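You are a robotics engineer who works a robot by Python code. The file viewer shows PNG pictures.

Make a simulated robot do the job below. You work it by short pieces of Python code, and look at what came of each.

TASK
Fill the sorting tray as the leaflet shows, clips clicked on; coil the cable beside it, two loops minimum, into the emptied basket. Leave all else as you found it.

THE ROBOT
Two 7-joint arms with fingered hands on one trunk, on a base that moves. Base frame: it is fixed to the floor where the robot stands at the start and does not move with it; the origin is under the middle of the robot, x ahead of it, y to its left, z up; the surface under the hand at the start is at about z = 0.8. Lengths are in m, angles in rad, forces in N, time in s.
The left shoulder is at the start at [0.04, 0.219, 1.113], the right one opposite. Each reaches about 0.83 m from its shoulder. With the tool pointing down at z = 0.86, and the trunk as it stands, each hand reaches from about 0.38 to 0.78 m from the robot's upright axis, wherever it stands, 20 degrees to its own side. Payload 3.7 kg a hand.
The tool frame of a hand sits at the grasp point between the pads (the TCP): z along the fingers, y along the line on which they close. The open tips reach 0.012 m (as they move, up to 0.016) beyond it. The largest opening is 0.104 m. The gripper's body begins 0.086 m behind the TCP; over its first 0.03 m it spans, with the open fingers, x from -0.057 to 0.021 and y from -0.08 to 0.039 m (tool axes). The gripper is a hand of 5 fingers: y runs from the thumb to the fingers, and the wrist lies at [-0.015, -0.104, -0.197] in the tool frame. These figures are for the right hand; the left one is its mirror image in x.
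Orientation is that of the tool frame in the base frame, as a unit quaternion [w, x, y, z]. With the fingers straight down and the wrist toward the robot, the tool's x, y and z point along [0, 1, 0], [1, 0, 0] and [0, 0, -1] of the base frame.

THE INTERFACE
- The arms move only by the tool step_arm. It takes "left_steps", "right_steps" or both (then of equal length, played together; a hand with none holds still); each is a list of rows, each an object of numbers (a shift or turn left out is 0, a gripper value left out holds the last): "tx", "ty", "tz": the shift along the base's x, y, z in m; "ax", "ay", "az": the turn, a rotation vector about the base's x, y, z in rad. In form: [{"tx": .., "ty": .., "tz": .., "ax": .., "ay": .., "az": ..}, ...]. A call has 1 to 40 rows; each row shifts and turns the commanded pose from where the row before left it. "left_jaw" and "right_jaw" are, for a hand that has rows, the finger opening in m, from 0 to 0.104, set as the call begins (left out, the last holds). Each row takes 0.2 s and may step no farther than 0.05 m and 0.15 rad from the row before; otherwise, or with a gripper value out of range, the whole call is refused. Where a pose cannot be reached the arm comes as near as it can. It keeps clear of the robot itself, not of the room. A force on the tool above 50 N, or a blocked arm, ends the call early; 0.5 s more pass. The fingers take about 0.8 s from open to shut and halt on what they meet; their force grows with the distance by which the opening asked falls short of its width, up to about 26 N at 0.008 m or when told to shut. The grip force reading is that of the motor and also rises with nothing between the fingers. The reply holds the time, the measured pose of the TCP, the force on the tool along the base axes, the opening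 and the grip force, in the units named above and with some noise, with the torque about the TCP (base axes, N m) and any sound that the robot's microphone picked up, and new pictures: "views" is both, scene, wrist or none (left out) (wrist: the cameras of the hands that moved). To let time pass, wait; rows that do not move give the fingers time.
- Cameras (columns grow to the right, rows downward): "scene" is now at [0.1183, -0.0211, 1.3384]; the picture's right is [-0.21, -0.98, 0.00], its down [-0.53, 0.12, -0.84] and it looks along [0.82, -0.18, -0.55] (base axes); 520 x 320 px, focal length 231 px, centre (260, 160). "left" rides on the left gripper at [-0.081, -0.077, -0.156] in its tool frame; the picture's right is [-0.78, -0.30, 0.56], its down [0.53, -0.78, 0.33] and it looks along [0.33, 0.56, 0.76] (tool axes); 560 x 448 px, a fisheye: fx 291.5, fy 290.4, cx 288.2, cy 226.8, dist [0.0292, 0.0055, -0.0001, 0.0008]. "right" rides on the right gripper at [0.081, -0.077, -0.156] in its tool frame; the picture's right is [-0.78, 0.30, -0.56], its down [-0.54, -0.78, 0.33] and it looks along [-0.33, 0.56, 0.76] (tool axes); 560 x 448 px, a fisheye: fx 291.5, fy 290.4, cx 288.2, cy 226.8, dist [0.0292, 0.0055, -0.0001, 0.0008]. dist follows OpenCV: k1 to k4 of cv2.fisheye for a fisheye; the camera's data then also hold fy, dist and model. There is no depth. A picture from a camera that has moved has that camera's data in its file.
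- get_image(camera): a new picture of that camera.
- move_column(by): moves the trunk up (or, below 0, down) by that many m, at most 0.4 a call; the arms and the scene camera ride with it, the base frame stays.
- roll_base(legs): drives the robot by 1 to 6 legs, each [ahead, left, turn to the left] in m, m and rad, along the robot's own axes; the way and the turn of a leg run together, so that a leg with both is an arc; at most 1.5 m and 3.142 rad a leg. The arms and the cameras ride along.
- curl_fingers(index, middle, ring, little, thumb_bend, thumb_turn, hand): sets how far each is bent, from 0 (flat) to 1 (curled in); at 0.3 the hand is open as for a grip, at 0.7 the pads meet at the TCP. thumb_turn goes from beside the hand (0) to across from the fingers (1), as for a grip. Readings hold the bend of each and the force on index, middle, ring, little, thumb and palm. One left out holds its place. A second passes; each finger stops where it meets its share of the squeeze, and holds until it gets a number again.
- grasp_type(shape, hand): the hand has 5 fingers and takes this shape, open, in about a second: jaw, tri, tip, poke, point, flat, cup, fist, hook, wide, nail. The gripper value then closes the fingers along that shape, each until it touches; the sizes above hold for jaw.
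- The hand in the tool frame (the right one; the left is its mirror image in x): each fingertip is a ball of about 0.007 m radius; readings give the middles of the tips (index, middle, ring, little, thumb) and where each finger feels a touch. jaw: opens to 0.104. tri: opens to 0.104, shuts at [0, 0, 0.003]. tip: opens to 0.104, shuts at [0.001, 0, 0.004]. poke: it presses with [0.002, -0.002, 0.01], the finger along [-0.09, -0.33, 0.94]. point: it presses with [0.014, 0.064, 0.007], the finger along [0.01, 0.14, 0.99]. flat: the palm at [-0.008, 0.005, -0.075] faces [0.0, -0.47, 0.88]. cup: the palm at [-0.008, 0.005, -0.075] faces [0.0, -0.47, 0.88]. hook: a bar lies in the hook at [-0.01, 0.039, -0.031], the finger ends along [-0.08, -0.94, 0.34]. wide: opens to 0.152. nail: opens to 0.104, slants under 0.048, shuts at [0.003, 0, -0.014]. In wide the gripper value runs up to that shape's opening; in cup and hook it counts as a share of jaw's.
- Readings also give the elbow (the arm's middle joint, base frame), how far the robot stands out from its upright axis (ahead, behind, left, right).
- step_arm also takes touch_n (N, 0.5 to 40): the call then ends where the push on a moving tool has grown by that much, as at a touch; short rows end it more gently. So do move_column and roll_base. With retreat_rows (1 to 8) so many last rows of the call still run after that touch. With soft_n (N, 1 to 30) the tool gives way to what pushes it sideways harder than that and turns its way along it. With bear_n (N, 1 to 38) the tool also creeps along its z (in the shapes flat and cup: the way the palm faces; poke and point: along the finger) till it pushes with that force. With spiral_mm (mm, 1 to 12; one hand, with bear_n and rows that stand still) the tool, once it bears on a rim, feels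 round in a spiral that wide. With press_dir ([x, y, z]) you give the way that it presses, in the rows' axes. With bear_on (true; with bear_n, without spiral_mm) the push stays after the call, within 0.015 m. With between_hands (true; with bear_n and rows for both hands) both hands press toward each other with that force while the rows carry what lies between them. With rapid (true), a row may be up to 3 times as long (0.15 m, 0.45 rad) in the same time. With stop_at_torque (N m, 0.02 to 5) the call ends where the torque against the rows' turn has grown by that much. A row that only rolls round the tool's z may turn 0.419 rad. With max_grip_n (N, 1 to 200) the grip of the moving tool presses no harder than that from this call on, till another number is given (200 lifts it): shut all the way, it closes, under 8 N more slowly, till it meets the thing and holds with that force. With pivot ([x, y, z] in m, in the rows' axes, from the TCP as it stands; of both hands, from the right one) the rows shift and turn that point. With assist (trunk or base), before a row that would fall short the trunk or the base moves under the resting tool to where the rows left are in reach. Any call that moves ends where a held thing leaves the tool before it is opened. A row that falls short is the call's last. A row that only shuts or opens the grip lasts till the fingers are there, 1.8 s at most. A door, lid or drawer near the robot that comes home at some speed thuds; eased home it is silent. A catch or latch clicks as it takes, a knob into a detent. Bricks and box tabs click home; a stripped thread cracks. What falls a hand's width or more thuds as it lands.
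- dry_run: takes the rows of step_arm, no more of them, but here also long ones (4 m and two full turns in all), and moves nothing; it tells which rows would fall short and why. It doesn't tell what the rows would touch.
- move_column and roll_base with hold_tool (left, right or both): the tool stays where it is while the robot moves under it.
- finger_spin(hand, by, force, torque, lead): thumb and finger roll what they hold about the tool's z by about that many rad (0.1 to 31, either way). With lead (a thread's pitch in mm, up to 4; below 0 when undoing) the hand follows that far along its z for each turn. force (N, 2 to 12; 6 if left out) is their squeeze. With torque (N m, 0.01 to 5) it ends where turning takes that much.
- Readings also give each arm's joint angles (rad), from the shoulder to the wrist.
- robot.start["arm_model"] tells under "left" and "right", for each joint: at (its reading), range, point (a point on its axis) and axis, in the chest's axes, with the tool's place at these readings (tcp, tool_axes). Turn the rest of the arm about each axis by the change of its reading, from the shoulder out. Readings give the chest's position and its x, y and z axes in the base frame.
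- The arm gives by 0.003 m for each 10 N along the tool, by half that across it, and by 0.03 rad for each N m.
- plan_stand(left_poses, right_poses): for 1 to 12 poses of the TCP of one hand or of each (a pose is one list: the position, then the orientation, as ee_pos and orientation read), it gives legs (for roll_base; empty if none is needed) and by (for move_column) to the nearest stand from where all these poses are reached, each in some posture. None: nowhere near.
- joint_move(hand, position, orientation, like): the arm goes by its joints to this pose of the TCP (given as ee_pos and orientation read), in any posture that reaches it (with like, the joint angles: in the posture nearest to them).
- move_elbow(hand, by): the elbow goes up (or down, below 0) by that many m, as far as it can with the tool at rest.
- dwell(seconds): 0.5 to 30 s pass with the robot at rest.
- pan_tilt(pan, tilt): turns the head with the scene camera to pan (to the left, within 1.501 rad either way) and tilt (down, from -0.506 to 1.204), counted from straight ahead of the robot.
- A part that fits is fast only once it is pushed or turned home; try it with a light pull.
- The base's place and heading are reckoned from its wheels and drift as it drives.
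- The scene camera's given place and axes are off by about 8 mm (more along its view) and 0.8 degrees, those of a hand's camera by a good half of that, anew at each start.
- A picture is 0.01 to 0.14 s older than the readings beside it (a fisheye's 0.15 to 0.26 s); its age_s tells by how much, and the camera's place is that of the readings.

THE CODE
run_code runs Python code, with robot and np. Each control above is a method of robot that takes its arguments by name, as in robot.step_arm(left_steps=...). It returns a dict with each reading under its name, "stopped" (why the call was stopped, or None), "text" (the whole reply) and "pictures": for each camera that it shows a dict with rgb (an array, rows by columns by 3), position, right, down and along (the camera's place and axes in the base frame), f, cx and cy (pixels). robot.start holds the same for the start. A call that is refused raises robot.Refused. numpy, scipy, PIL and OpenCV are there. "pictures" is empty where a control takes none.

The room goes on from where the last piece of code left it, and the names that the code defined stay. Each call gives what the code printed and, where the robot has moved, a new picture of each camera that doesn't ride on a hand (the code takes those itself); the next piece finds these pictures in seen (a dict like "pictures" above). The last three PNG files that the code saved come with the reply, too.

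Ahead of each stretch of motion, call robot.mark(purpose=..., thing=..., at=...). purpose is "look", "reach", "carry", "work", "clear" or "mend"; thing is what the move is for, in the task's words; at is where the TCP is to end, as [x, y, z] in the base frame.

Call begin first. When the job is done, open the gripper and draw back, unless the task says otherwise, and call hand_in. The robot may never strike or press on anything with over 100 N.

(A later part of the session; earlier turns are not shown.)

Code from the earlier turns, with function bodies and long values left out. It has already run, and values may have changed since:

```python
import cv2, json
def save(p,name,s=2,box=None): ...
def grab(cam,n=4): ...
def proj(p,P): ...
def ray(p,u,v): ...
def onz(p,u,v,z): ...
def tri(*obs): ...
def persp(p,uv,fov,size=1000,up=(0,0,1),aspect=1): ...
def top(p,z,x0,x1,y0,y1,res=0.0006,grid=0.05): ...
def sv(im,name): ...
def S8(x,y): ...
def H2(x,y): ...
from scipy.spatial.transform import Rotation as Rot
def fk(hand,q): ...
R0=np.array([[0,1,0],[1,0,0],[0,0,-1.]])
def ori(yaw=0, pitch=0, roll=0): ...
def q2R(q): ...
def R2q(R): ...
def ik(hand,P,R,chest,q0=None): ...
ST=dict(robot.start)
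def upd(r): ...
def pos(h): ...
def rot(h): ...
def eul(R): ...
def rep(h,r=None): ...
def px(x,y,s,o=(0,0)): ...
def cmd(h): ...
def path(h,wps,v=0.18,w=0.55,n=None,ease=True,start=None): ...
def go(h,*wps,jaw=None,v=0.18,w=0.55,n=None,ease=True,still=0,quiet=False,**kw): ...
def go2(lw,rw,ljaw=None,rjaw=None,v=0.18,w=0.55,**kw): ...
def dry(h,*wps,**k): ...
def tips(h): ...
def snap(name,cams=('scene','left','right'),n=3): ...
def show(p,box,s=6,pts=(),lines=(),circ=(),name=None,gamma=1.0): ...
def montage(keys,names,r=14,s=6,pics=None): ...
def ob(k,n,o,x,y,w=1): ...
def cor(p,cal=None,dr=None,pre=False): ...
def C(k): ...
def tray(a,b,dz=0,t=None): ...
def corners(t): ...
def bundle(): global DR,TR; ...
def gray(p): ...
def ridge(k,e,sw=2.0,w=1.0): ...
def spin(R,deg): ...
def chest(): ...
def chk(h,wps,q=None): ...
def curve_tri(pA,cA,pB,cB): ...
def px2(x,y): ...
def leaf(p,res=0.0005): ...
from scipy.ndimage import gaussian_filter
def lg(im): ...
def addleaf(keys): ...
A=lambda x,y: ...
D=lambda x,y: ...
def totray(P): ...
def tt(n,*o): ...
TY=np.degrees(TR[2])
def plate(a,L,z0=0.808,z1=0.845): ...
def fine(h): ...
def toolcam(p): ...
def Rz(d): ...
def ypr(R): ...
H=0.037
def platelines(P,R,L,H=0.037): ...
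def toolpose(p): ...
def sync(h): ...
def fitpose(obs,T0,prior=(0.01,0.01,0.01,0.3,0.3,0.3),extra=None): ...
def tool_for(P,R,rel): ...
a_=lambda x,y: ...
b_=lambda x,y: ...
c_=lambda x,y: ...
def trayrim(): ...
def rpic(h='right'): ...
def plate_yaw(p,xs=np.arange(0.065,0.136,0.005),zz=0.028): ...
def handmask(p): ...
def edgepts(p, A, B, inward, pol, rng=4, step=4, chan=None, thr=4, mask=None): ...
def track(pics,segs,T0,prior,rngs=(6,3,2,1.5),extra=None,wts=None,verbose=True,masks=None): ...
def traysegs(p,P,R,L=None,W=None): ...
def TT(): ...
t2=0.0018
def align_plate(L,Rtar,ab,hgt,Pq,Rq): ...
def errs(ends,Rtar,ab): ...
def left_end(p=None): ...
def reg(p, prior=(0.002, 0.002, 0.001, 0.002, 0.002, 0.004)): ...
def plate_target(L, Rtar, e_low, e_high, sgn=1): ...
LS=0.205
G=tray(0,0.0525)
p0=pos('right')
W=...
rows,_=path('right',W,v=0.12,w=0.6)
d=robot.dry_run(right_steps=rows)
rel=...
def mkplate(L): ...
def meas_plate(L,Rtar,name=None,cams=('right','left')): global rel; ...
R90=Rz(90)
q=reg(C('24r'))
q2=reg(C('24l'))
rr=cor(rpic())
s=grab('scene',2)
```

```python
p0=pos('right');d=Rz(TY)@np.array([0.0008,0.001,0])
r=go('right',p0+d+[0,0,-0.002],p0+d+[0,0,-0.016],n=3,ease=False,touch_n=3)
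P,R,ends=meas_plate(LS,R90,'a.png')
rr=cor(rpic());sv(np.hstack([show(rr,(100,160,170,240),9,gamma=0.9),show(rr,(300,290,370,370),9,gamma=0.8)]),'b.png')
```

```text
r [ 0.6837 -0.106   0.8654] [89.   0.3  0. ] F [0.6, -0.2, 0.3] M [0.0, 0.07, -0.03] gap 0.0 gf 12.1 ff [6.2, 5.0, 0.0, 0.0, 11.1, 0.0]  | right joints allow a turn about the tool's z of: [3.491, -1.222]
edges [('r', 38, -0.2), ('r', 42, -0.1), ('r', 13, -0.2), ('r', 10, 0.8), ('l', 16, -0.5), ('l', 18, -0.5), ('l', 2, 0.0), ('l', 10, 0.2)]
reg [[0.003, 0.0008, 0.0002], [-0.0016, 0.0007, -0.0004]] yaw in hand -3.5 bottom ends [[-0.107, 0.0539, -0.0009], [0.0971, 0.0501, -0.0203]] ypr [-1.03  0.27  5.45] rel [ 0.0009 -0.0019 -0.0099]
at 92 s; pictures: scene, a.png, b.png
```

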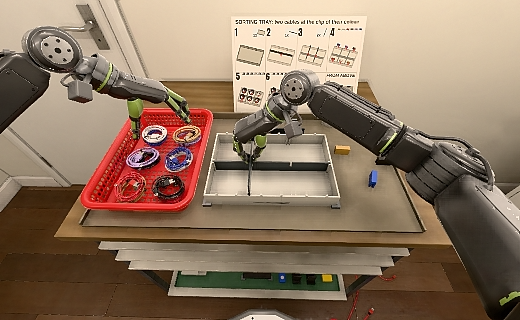

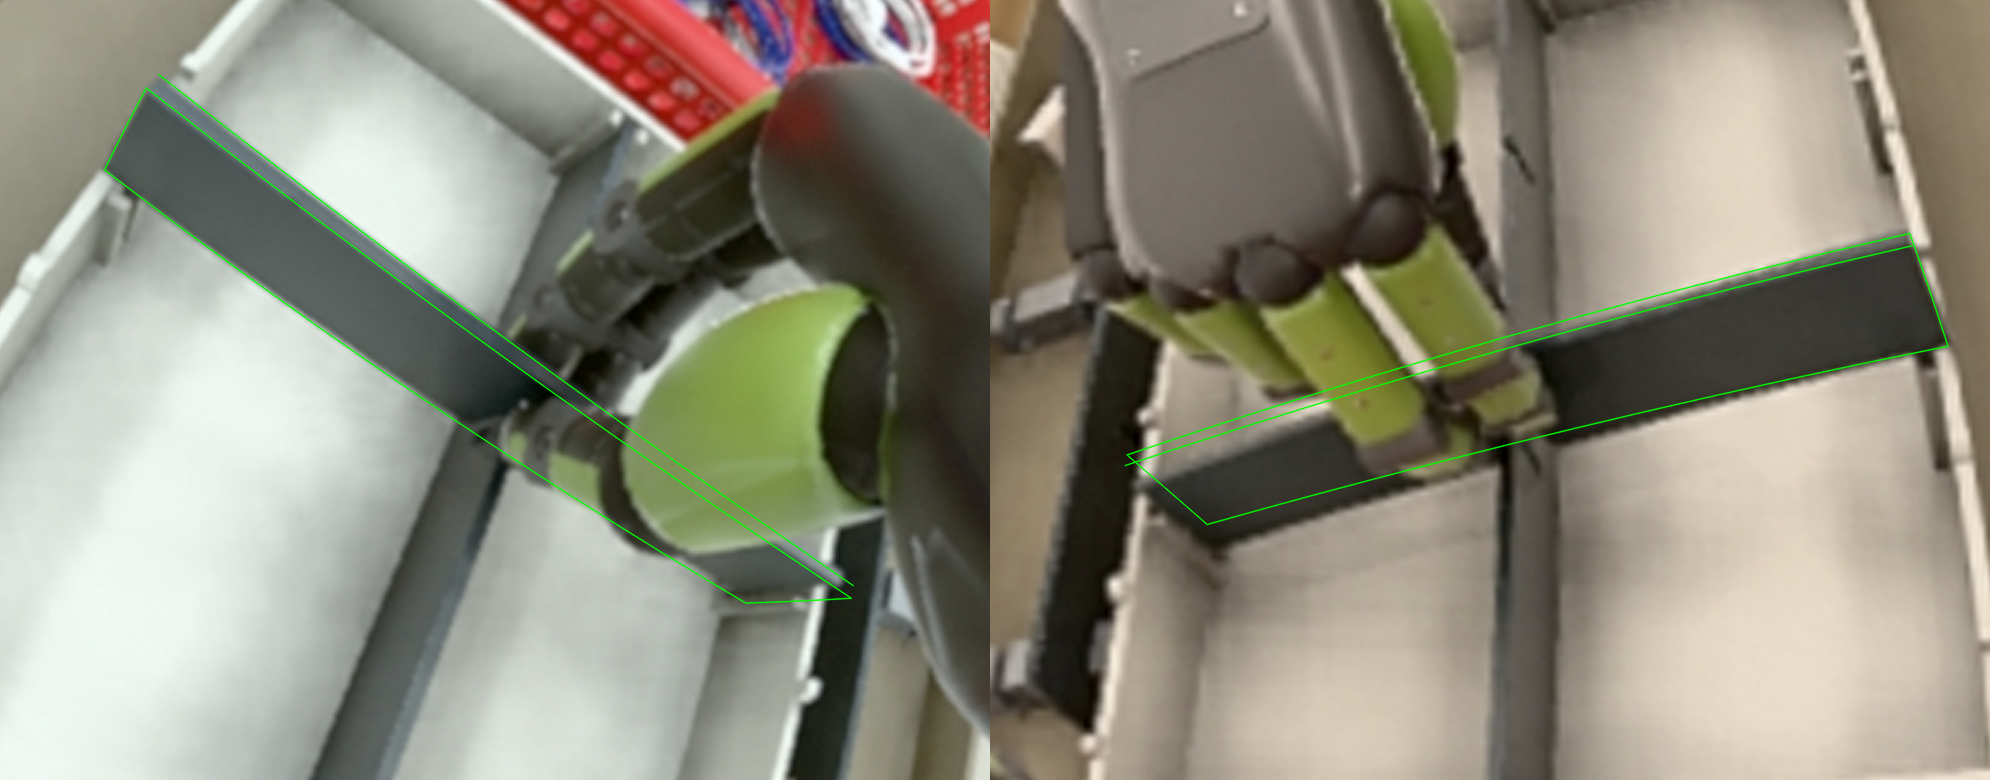

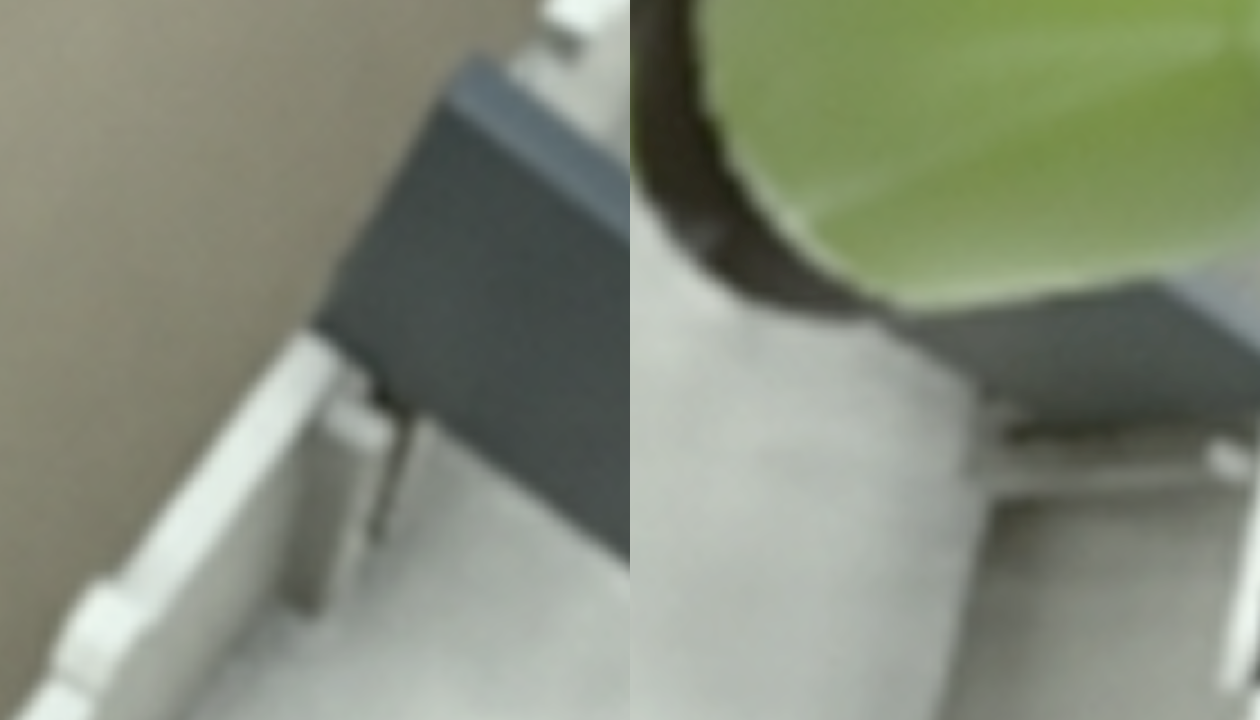

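```python
rel=(rel[0],rel[1]@Rot.from_euler('x',1.7,degrees=True).as_matrix())
_py=plate_yaw
def meas_plate(L,Rtar,name=None,cams=('right','left'),usey=True):
    global rel
    raw=rpic('right');ps=[reg(cor(raw))]+[reg(cor(rpic(c))) for c in cams[1:]];Pt,Rt=sync('right')
    ya,yo,_=plate_yaw(raw,xs=np.arange(0.035,L/2-0.01,0.004))
    cm=Pt+Rt@np.array([0,np.mean([t[1] for t in ST['right_touch'][:2] if t])/2+ST['right_touch'][4][1]/2,0.002])
    # coarse search over yaw and roll about the pinch
    P0=Pt+Rt@rel[0];R00=Rt@rel[1];best=None;sg=mkplate(L);masks=[handmask(p) for p in ps]
    for p in ps:
        g=gaussian_filter(p['rgb'].astype(float).mean(2),1.2);p['_gx']=np.gradient(g,axis=1);p['_gy']=np.gradient(g,axis=0)
    pts=[]
    for p,m in zip(ps,masks):
        A=[];Nn=[]
        for s_ in sg(p,P0,R00):
            a,b=np.array(s_[0]),np.array(s_[1]);n=max(3,int(np.linalg.norm(a-b)/0.005));A+=list(np.linspace(a,b,n));Nn+=[s_[2]]*n
        pts.append((np.array(A),np.array(Nn,float)))
    for dy in np.arange(-7,7.1,0.7):
        for dr in np.arange(-9,9.1,0.7):
            dR=R00@Rot.from_euler('zx',[dy,dr],degrees=True).as_matrix()@R00.T;P=cm+dR@(P0-cm);R=dR@R00;sc=0
            for p,m,(A,Nn) in zip(ps,masks,pts):
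                uv=proj(p,P+A@R.T);n=proj(p,P+(A+Nn*0.0005)@R.T)-uv;n/=np.linalg.norm(n,axis=1)[:,None]
                i=np.clip(uv.round().astype(int),0,[559,447]);sc+=np.sum(np.clip(-(p['_gx'][i[:,1],i[:,0]]*n[:,0]+p['_gy'][i[:,1],i[:,0]]*n[:,1]),0,15)*m[i[:,1],i[:,0]])
            if best is None or sc>best[0]: best=(sc,P,R)
    P,R=track(ps,sg,best[1:],(0.003,0.003,0.002,0.05,0.05,0.05),rngs=(4,3,2,1.5),extra=lambda P,R:[(cm-P)@R[:,0]/0.0015])
    rel=(Rt.T@(P-Pt),Rt.T@R);Pq,Rq=TT()
    ends=[Rq.T@(P+R@np.array([0,e*L/2,-H])-Pq) for e in(1,-1)]
    print('reg',[p['regoff'].tolist() for p in ps],'bottom ends',np.round(ends,4).tolist(),'top mid',totray(P),'ypr',ypr(Rtar.T@Rq.T@R),'rel',np.round(rel[0],4))
    if name:
        a=show(ps[0],(100,140,430,400),3,lines=platelines(P,R,L),gamma=0.8)
        u,v=proj(ps[1],P).astype(int);b=show(ps[1],(u-95,v-70,u+105,v+86),5,lines=platelines(P,R,L),gamma=0.9);b=cv2.resize(b,(1000,a.shape[0]));a=np.hstack([a,b])
        sv(a,name)
    return P,R,ends
P,R,ends=meas_plate(LS,R90,'a.png')
```

```text
edges [('r', 38, -0.3), ('r', 41, -0.2), ('r', 13, -0.0), ('r', 6, 0.7), ('l', 21, -1.0), ('l', 11, 0.0), ('l', 20, -0.6), ('l', 10, 0.2), ('l', 7, 0.8)]
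reg [[0.003, 0.0008, 0.0002], [-0.0016, 0.0007, -0.0004]] bottom ends [[-0.1072, 0.0531, 0.0001], [0.0964, 0.0532, -0.0239]] top mid [-0.001   0.0534  0.0248] ypr [0.07 0.35 6.72] rel [ 0.0005 -0.0007 -0.0085]
at 92 s; pictures: a.png
```

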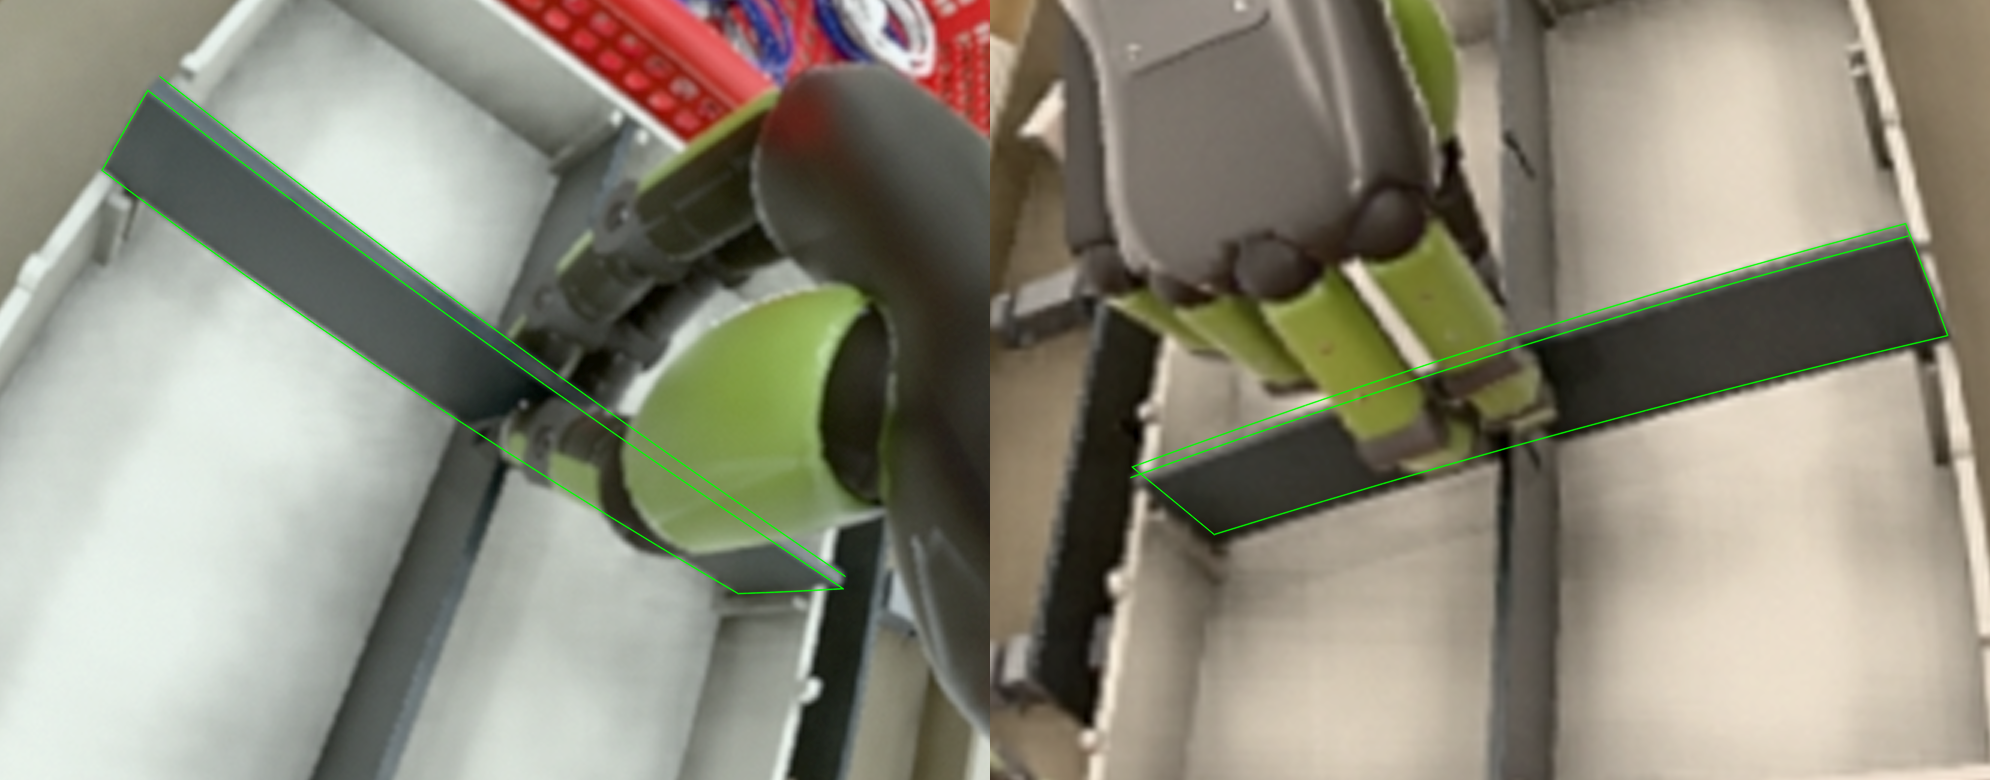

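```python
robot.mark(purpose='mend',thing='short divider',at=[G[0],G[1],0.86])
t1=plate_target(LS,R90,(-0.102,0.0528,0.002),(0.1028,0.0528,-0.008));t2_=plate_target(LS,R90,(-0.1022,0.0528,-0.010),(0.1028,0.0528,-0.012))
print(t1[0]-pos('right'),eul(t1[1]),t2_[0]-pos('right'),eul(t2_[1]))
r=go('right',t1,n=2,quiet=True)
P,R,ends=meas_plate(LS,R90)
if ends[0][0]>-0.1037 and abs(ends[0][1]-0.0525)<0.0025:
    r=go('right',plate_target(LS,R90,(-0.1022,0.0528,-0.010),(0.1028,0.0528,-0.012)),n=3,touch_n=3)
P,R,ends=meas_plate(LS,R90,'a.png')
```

```text
[ 0.0037854  -0.00061368  0.00919774] [88.8  0.6 -4. ] [ 0.00258602 -0.00057818  0.00128769] [88.8  0.5 -6.3]
edges [('r', 39, -0.3), ('r', 41, -0.3), ('r', 2, -0.3), ('r', 10, -0.3), ('r', 5, -0.2), ('l', 22, -0.9), ('l', 11, -0.3), ('l', 21, -0.6), ('l', 3, -1.8), ('l', 10, 0.4), ('l', 3, 0.4)]
reg [[0.0024, 0.0019, -0.0], [-0.0013, 0.001, -0.0008]] bottom ends [[-0.1021, 0.0536, -0.0054], [0.1029, 0.0519, -0.0048]] top mid [0.0003 0.0524 0.0319] ypr [-0.48 -0.55 -0.17] rel [ 0.0012 -0.0015 -0.0081]
r [ 0.6872 -0.1063  0.8688] [89.5  0.1 -3.1] F [-3.1, 0.2, 0.1] M [0.02, 0.05, 0.02] gap 0.0 gf 11.6 ff [5.0, 5.9, 0.0, 0.0, 11.2, 0.0]  | right joints allow a turn about the tool's z of: [3.665, -1.396]
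edges [('r', 39, -0.3), ('r', 40, -0.3), ('r', 2, -0.4), ('r', 10, -0.3), ('r', 6, -0.2), ('l', 21, -0.9), ('l', 11, -0.3), ('l', 20, -0.6), ('l', 1, -1.3), ('l', 7, 0.4), ('l', 3, 0.3)]
reg [[0.0025, 0.0004, -0.0001], [-0.0015, 0.0005, -0.0003]] bottom ends [[-0.1016, 0.0536, -0.0159], [0.1031, 0.0522, -0.0044]] top mid [-0.0013  0.0525  0.0268] ypr [-0.36 -0.65 -3.21] rel [ 0.0022 -0.0001 -0.0086]
at 94 s; pictures: scene, a.png
```

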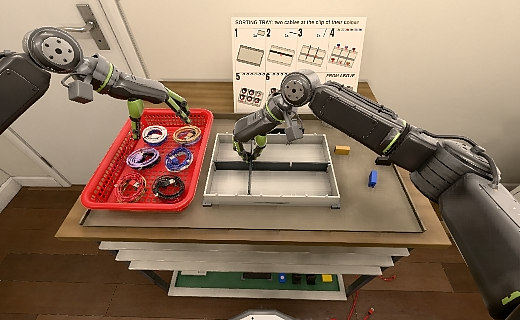

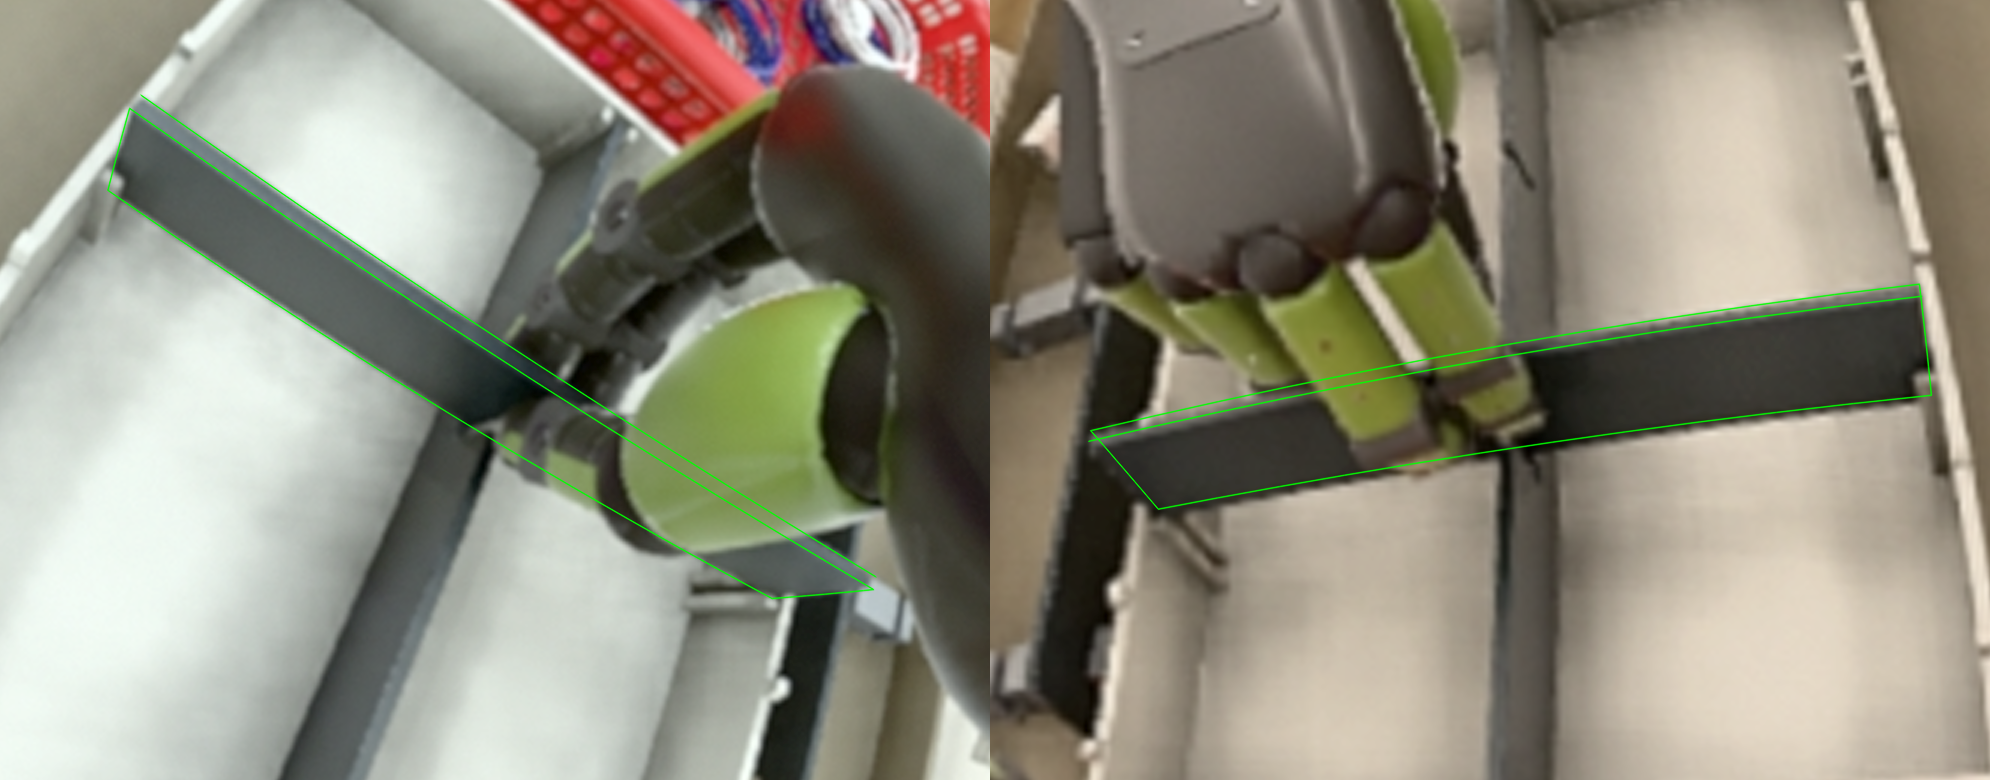

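```python
robot.mark(purpose='work',thing='short divider into its guides',at=[G[0],G[1],0.842])
p0,R0_=pos('right'),rot('right');R1=Rot.from_euler('y',2.8,degrees=True).as_matrix()@R0_;print(eul(R1))
r=go('right',(p0+[0.0003,0,-0.006],R1),(p0+[0.0003,0,-0.031],R1),v=0.03,ease=False,touch_n=6)
P,R,ends=meas_plate(LS,R90,'a.png')
```

```text
[89.6  0.2 -0.3]
r [ 0.6873 -0.106   0.8649] [89.7  0.3 -0.5] F [-2.6, -0.3, 0.7] M [0.0, -0.03, 0.05] gap 0.0 gf 12.0 ff [5.0, 5.8, 0.1, 0.1, 11.9, 0.1]  STOP:stopped in row 4 (right hand): the force on the tool changed by as much as was asked; the commanded pose now lies on the row's line, as far along as the tool got | right joints allow a turn about the tool's z of: [3.491, -1.047] | stopped in row 4 (right hand): the force on the tool changed by as much as was asked; the commanded pose now lies on the row's line, as far along as the tool got
edges [('r', 38, -0.4), ('r', 2, 0.8), ('r', 39, -0.3), ('r', 7, -0.3), ('r', 5, -0.0), ('l', 21, -0.9), ('l', 12, -0.4), ('l', 20, -0.5), ('l', 6, -1.0), ('l', 7, 0.4), ('l', 3, 0.7)]
reg [[0.0026, 0.0012, 0.0002], [-0.0016, 0.0005, -0.0001]] bottom ends [[-0.1013, 0.0539, -0.0245], [0.1028, 0.0517, -0.0059]] top mid [-0.0026  0.0529  0.0217] ypr [-0.61  0.06 -5.19] rel [ 0.0041 -0.0006 -0.0074]
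at 96 s; pictures: scene, a.png
```

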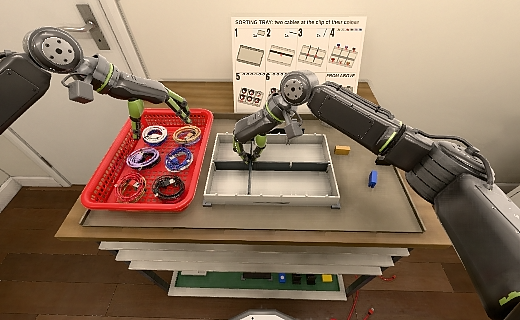

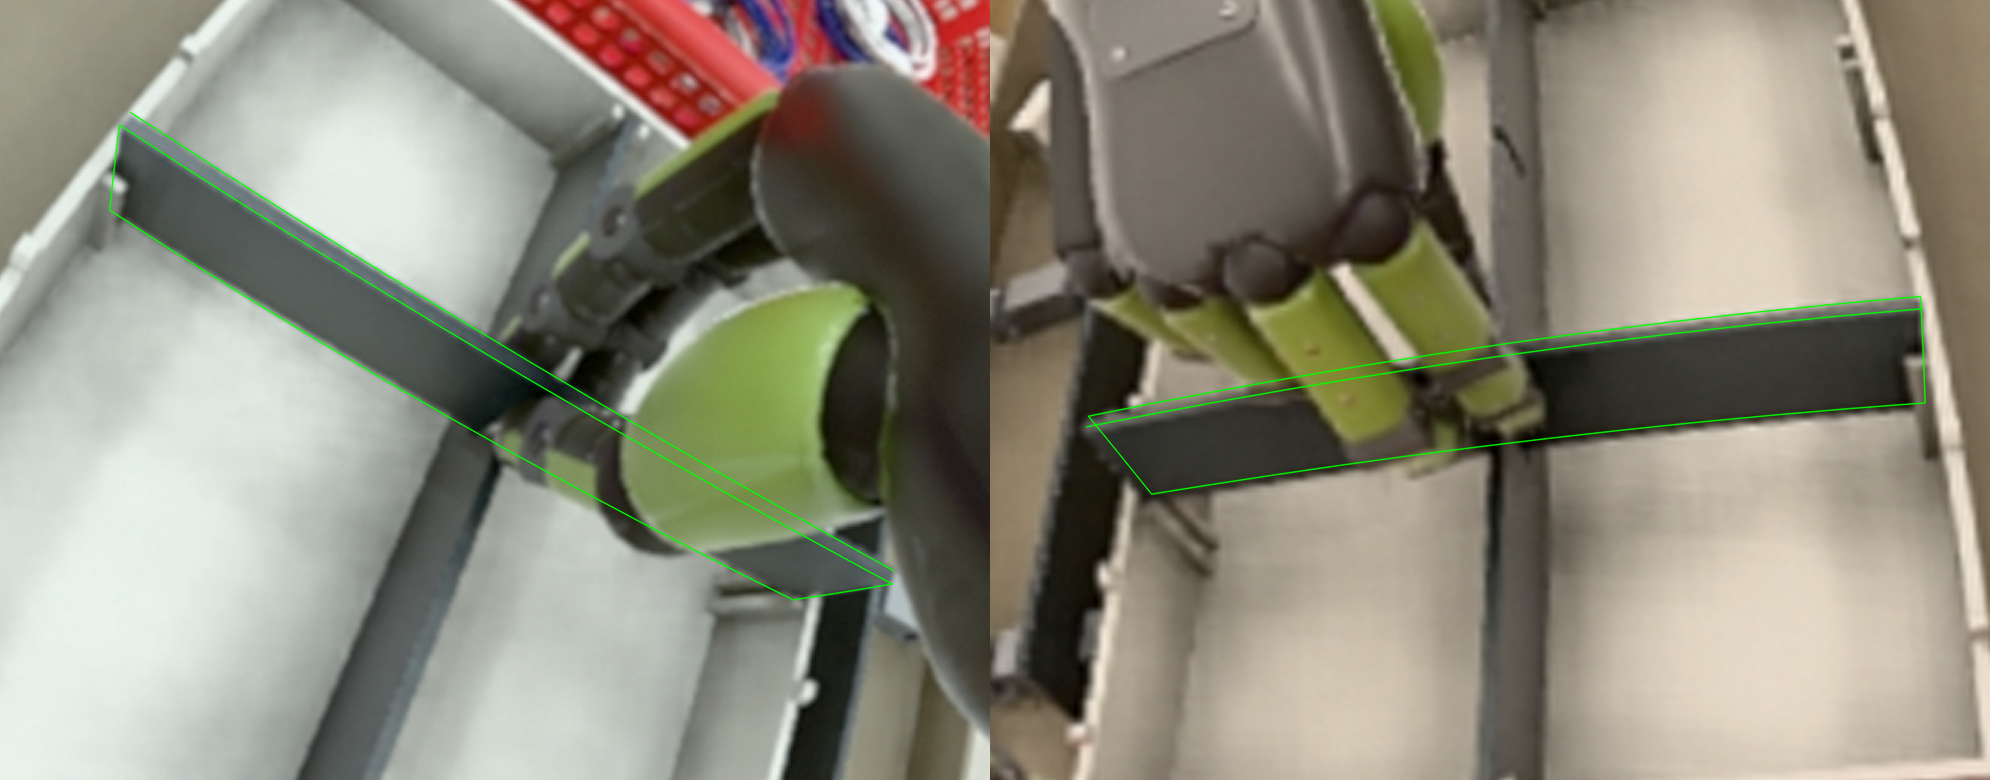

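```python
p0,R0_=pos('right'),rot('right');R1=Rot.from_euler('y',5,degrees=True).as_matrix()@R0_
r=go('right',(p0+[-0.0025,0,0.001],Rot.from_euler('y',2,degrees=True).as_matrix()@R0_),(p0+[-0.0025,0,-0.001],R1),n=3,jaw=0.0,max_grip_n=20)
P,R,ends=meas_plate(LS,R90,'a.png')
```

```text
r [ 0.6882 -0.1062  0.8627] [89.3  0.1  4.6] F [4.2, 1.1, -0.5] M [0.02, -0.05, -0.03] gap 0.0 gf 19.4 ff [9.3, 10.3, 0.0, 0.0, 19.5, 0.1]  | right joints allow a turn about the tool's z of: [3.316, -0.873]
edges [('r', 33, -0.6), ('r', 2, 0.6), ('r', 39, -0.4), ('r', 3, -0.8), ('r', 9, -0.2), ('r', 9, 0.2), ('l', 21, -0.7), ('l', 11, -0.3), ('l', 20, -0.4), ('l', 3, -2.1), ('l', 9, 0.3), ('l', 7, 0.4)]
reg [[0.003, 0.0008, -0.0002], [-0.0012, 0.0005, -0.0003]] bottom ends [[-0.1037, 0.0533, -0.0139], [0.1011, 0.0501, -0.0206]] top mid [-0.0001  0.0523  0.0198] ypr [-0.87  1.05  1.87] rel [ 0.0028 -0.0001 -0.0067]
at 97 s; pictures: scene, a.png
```

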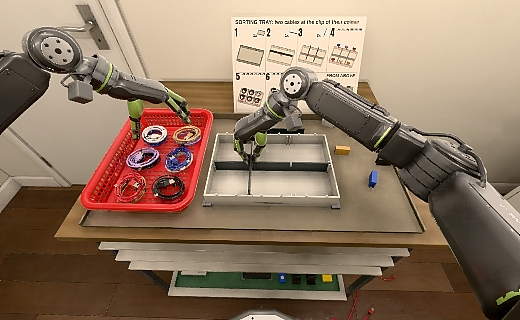

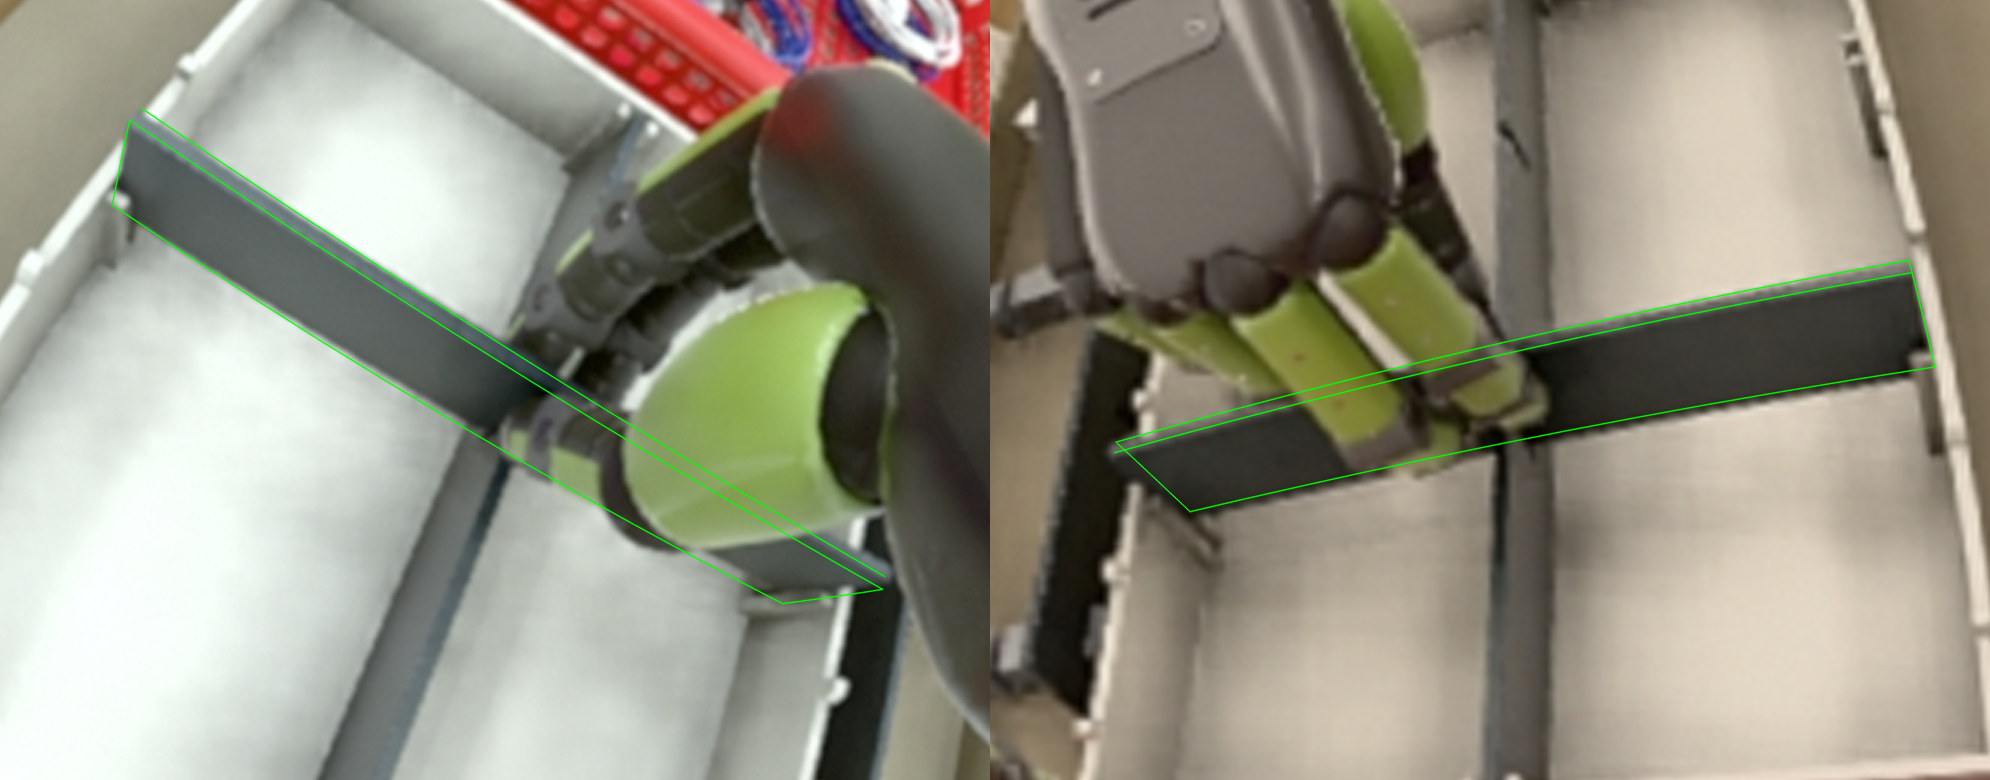

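```python
p0,R0_=pos('right'),rot('right');R1=Rot.from_euler('y',-1.8,degrees=True).as_matrix()@R0_
r=go('right',(p0+[0.0012,0,0],R1),n=1)
r=go('right',pos('right')+[0,0,-0.026],v=0.03,ease=False,soft_n=1.5,touch_n=10)
P,R,ends=meas_plate(LS,R90,'a.png')
```

```text
r [ 0.6879 -0.1066  0.8628] [89.2  0.2  3. ] F [3.3, 0.5, -0.1] M [0.01, -0.06, -0.02] gap 0.0 gf 20.2 ff [9.7, 10.0, 0.0, 0.0, 19.7, 0.1]  | right joints allow a turn about the tool's z of: [3.316, -1.047]
r [ 0.6887 -0.1047  0.8586] [89.2  0.3  3. ] F [-0.6, 0.3, 1.1] M [0.01, 0.04, -0.03] gap 0.0 gf 20.0 ff [10.3, 10.3, 0.0, 0.1, 22.9, 0.1]  STOP:stopped in row 3 (right hand): the force on the tool changed by as much as was asked; the commanded pose now lies on the row's line, as far along as the tool got | right joints allow a turn about the tool's z of: [3.316, -1.047] | stopped in row 3 (right hand): the force on the tool changed by as much as was asked; the commanded pose now lies on the row's line, as far along as the tool got
edges [('r', 39, -0.5), ('r', 1, 0.0), ('r', 40, -0.3), ('r', 9, -0.0), ('r', 12, 0.6), ('l', 21, -0.9), ('l', 11, -0.1), ('l', 20, -0.7), ('l', 2, -1.4), ('l', 9, 0.1), ('l', 6, 0.6)]
reg [[0.003, 0.0027, 0.001], [-0.0013, 0.0008, -0.0004]] bottom ends [[-0.1032, 0.0533, -0.0149], [0.1016, 0.0512, -0.0234]] top mid [0.0007 0.0518 0.0178] ypr [-0.61 -0.55  2.35] rel [ 0.0031 -0.0022 -0.0072]
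at 98 s; pictures: scene, a.png
```

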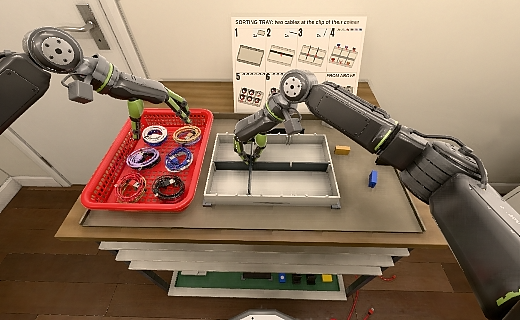

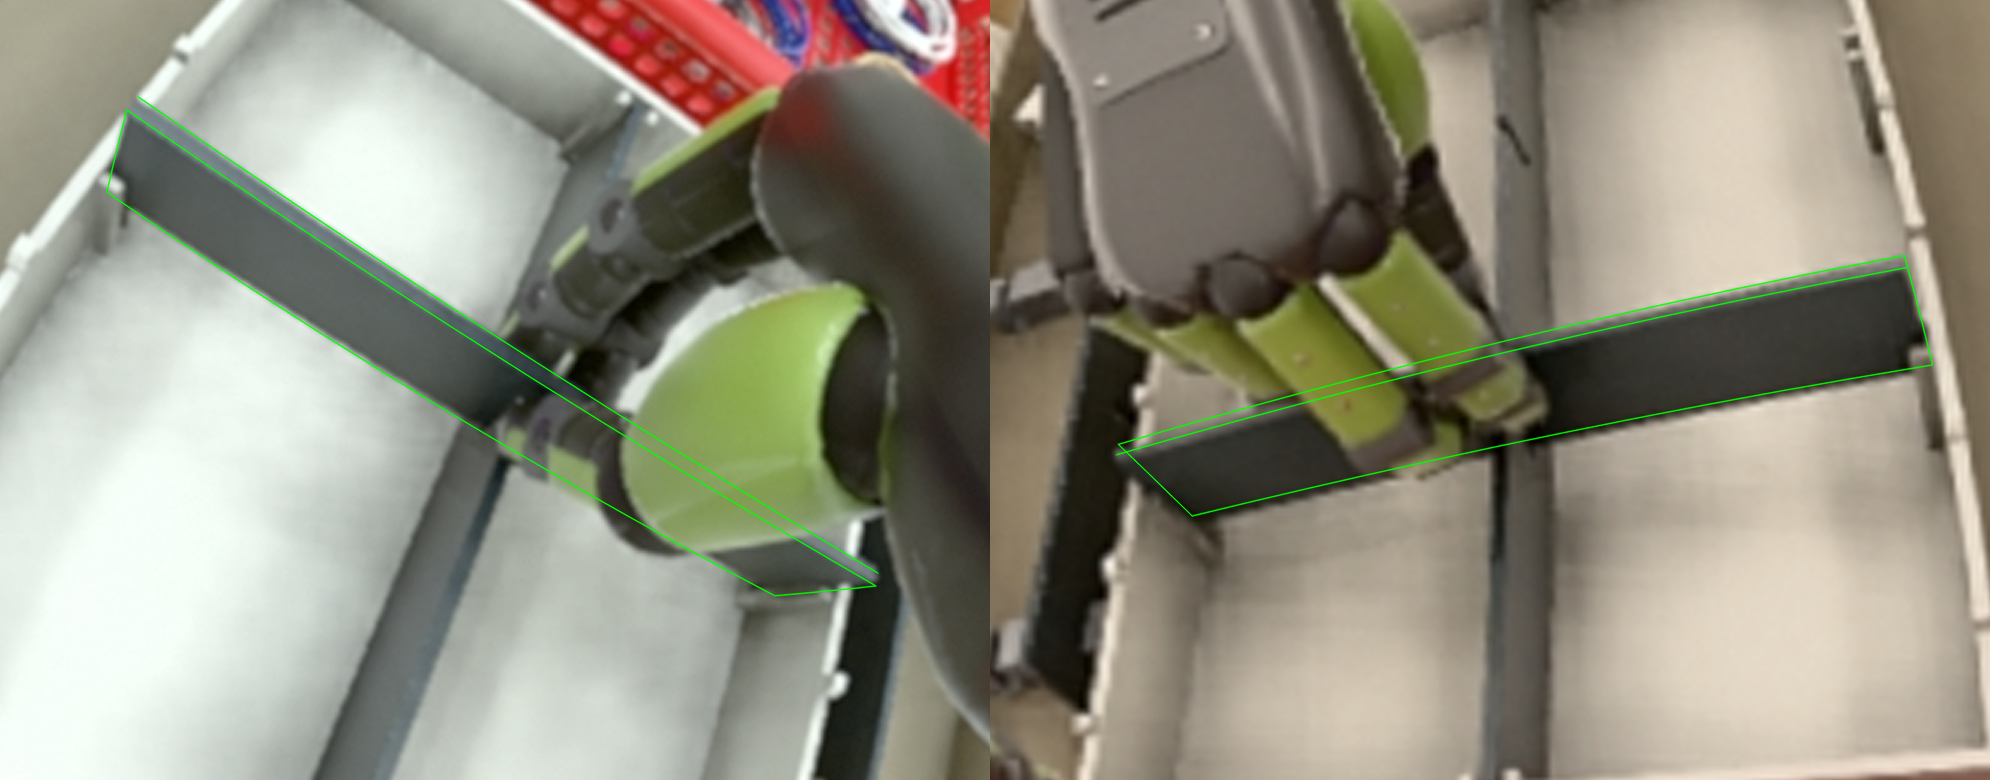

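```python
print(ST['right_touch'])
p0,R0_=pos('right'),rot('right')
r=go('right',(p0+[0,0,0.002],ori(TY+90,0)),jaw=0.014,n=2,still=1)
s,l,rr=snap('25',n=2);q=reg(C('25l'));w=reg(C('25r'))
Ph=tray(0,0.0525,-0.0017)
sv(np.hstack([show(w,(100,140,430,400),3,lines=platelines(Ph,Rz(TY+90),LS),gamma=0.8),show(q,(280,40,480,196),5,lines=platelines(Ph,Rz(TY+90),LS),gamma=0.9)]),'a.png')
```

```text
[[0.0097, 0.0026, 0.0038], [-0.0067, 0.0018, 0.0025], None, None, [0.0007, -0.002, 0.0029]]
r [ 0.6892 -0.1058  0.8609] [88.4  0.2 -0.1] F [0.6, -1.3, 0.5] M [0.02, 0.02, 0.04] gap 0.0142 gf 0.1 ff [0.0, 0.0, 0.0, 0.0, 0.0, 0.1]  | right joints allow a turn about the tool's z of: [3.491, -1.047]
at 99 s; pictures: scene, a.png
```

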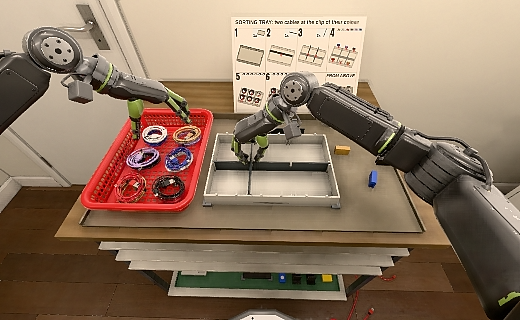

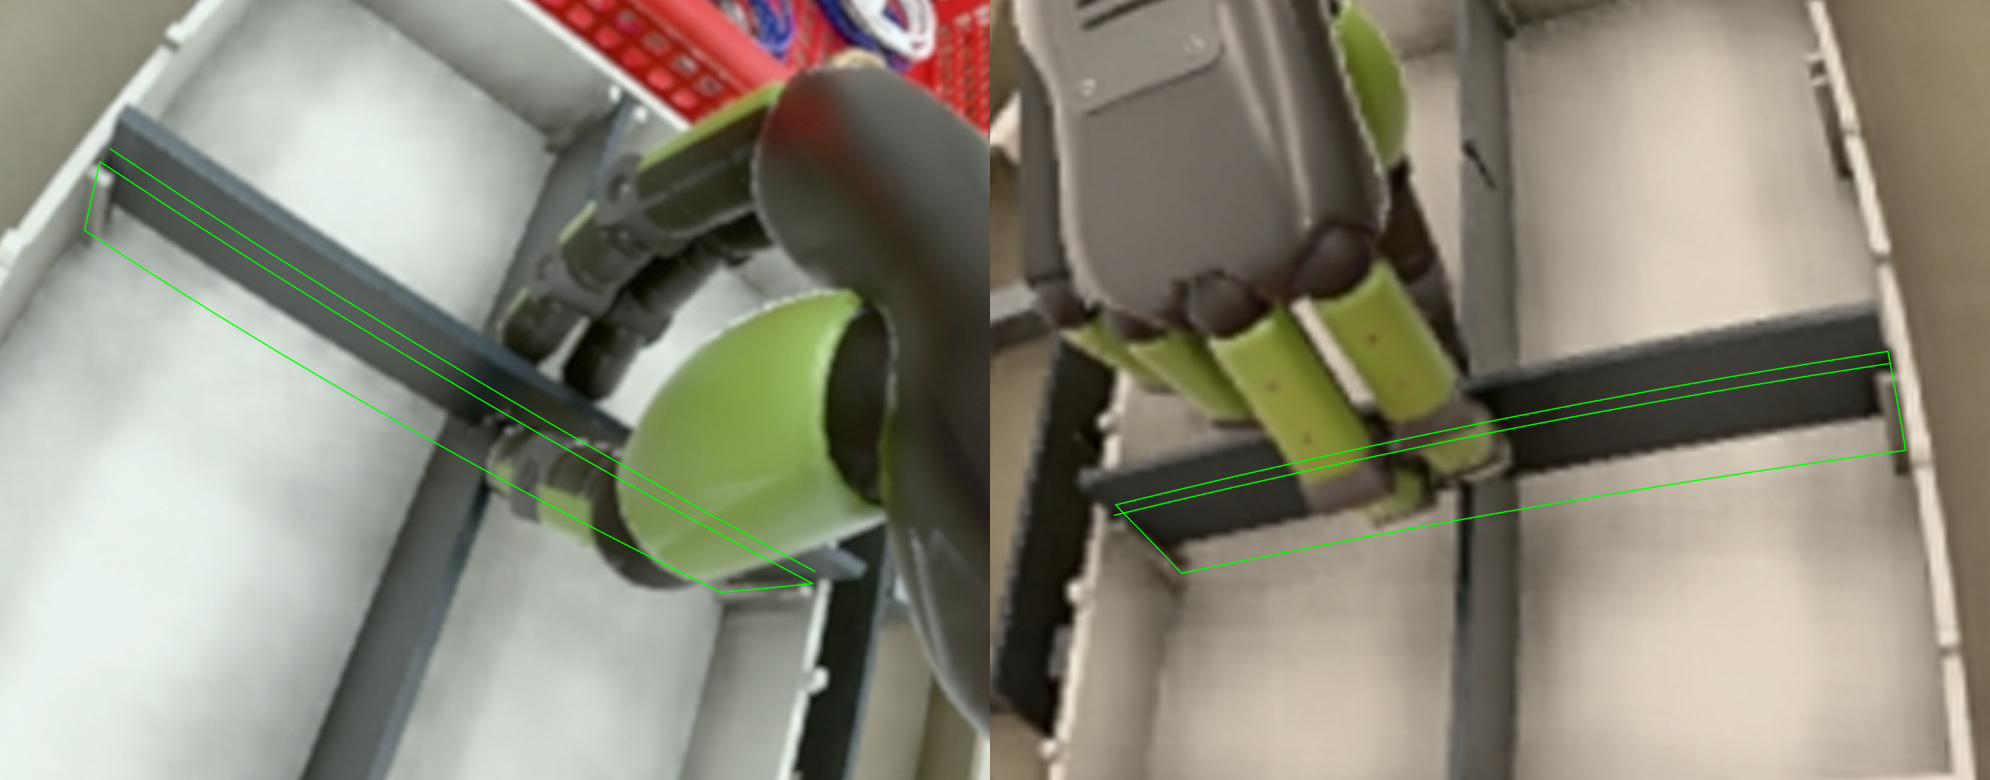

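```python
robot.mark(purpose='mend',thing='short divider',at=list(tray(-0.025,0.0525,0.015)))
sync('right');off=pos('right')-np.r_[tray(0.0038,0.0535)[:2],pos('right')[2]];G=tray(-0.024,0.0538)
r=go('right',((G[0],G[1],0.8655),ori(TY+90,0)),v=0.06,quiet=True)
r=go('right',jaw=0.0,still=1,max_grip_n=16);print(ST['right_touch'])
p0,R0_=pos('right'),rot('right');R1=Rot.from_euler('y',-2.3,degrees=True).as_matrix()@R0_
r=go('right',(p0+[0.001,0,-0.002],R1),(p0+[0.0015,0,-0.008],R1),n=3,ease=False,touch_n=4)
rel=(np.array([-0.025,-0.001,-0.004]),R0.T);P,R,ends=meas_plate(LS,R90,'a.png')
```

```text
r [ 0.6627 -0.1051  0.8666] [88.4  0.2 -0.1] F [0.1, -0.1, 0.0] M [-0.01, 0.0, 0.0] gap 0.0 gf 15.9 ff [0.0, 0.0, 0.1, 0.0, 0.0, 0.1]  | right joints allow a turn about the tool's z of: [3.665, -1.571]
[[0.0097, 0.0026, 0.0038], [-0.0067, 0.0018, 0.0025], None, None, [0.0007, -0.002, 0.0029]]
r [ 0.6654 -0.1065  0.8593] [88.4  0.  -2.3] F [0.0, 0.3, 1.2] M [0.04, -0.03, 0.02] gap 0.0 gf 16.3 ff [0.0, 0.0, 0.0, 0.0, 0.0, 0.0]  | right joints allow a turn about the tool's z of: [3.491, -2.269]
edges [('r', 35, -0.1), ('r', 27, 0.1), ('r', 3, -0.1), ('r', 7, -0.5), ('l', 1, 1.0), ('l', 6, 0.3), ('l', 1, 0.7), ('l', 5, 0.1), ('l', 3, 0.5), ('l', 2, 0.0)]
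reg [[0.0009, 0.0014, -0.0008], [-0.0013, 0.0006, -0.0004]] bottom ends [[-0.1043, 0.0399, -0.0038], [0.095, 0.0577, -0.0484]] top mid [0.0037 0.0454 0.0098] ypr [ 3.67 -6.38 12.64] rel [-0.0268 -0.0064  0.0004]
at 103 s; pictures: scene, a.png
```

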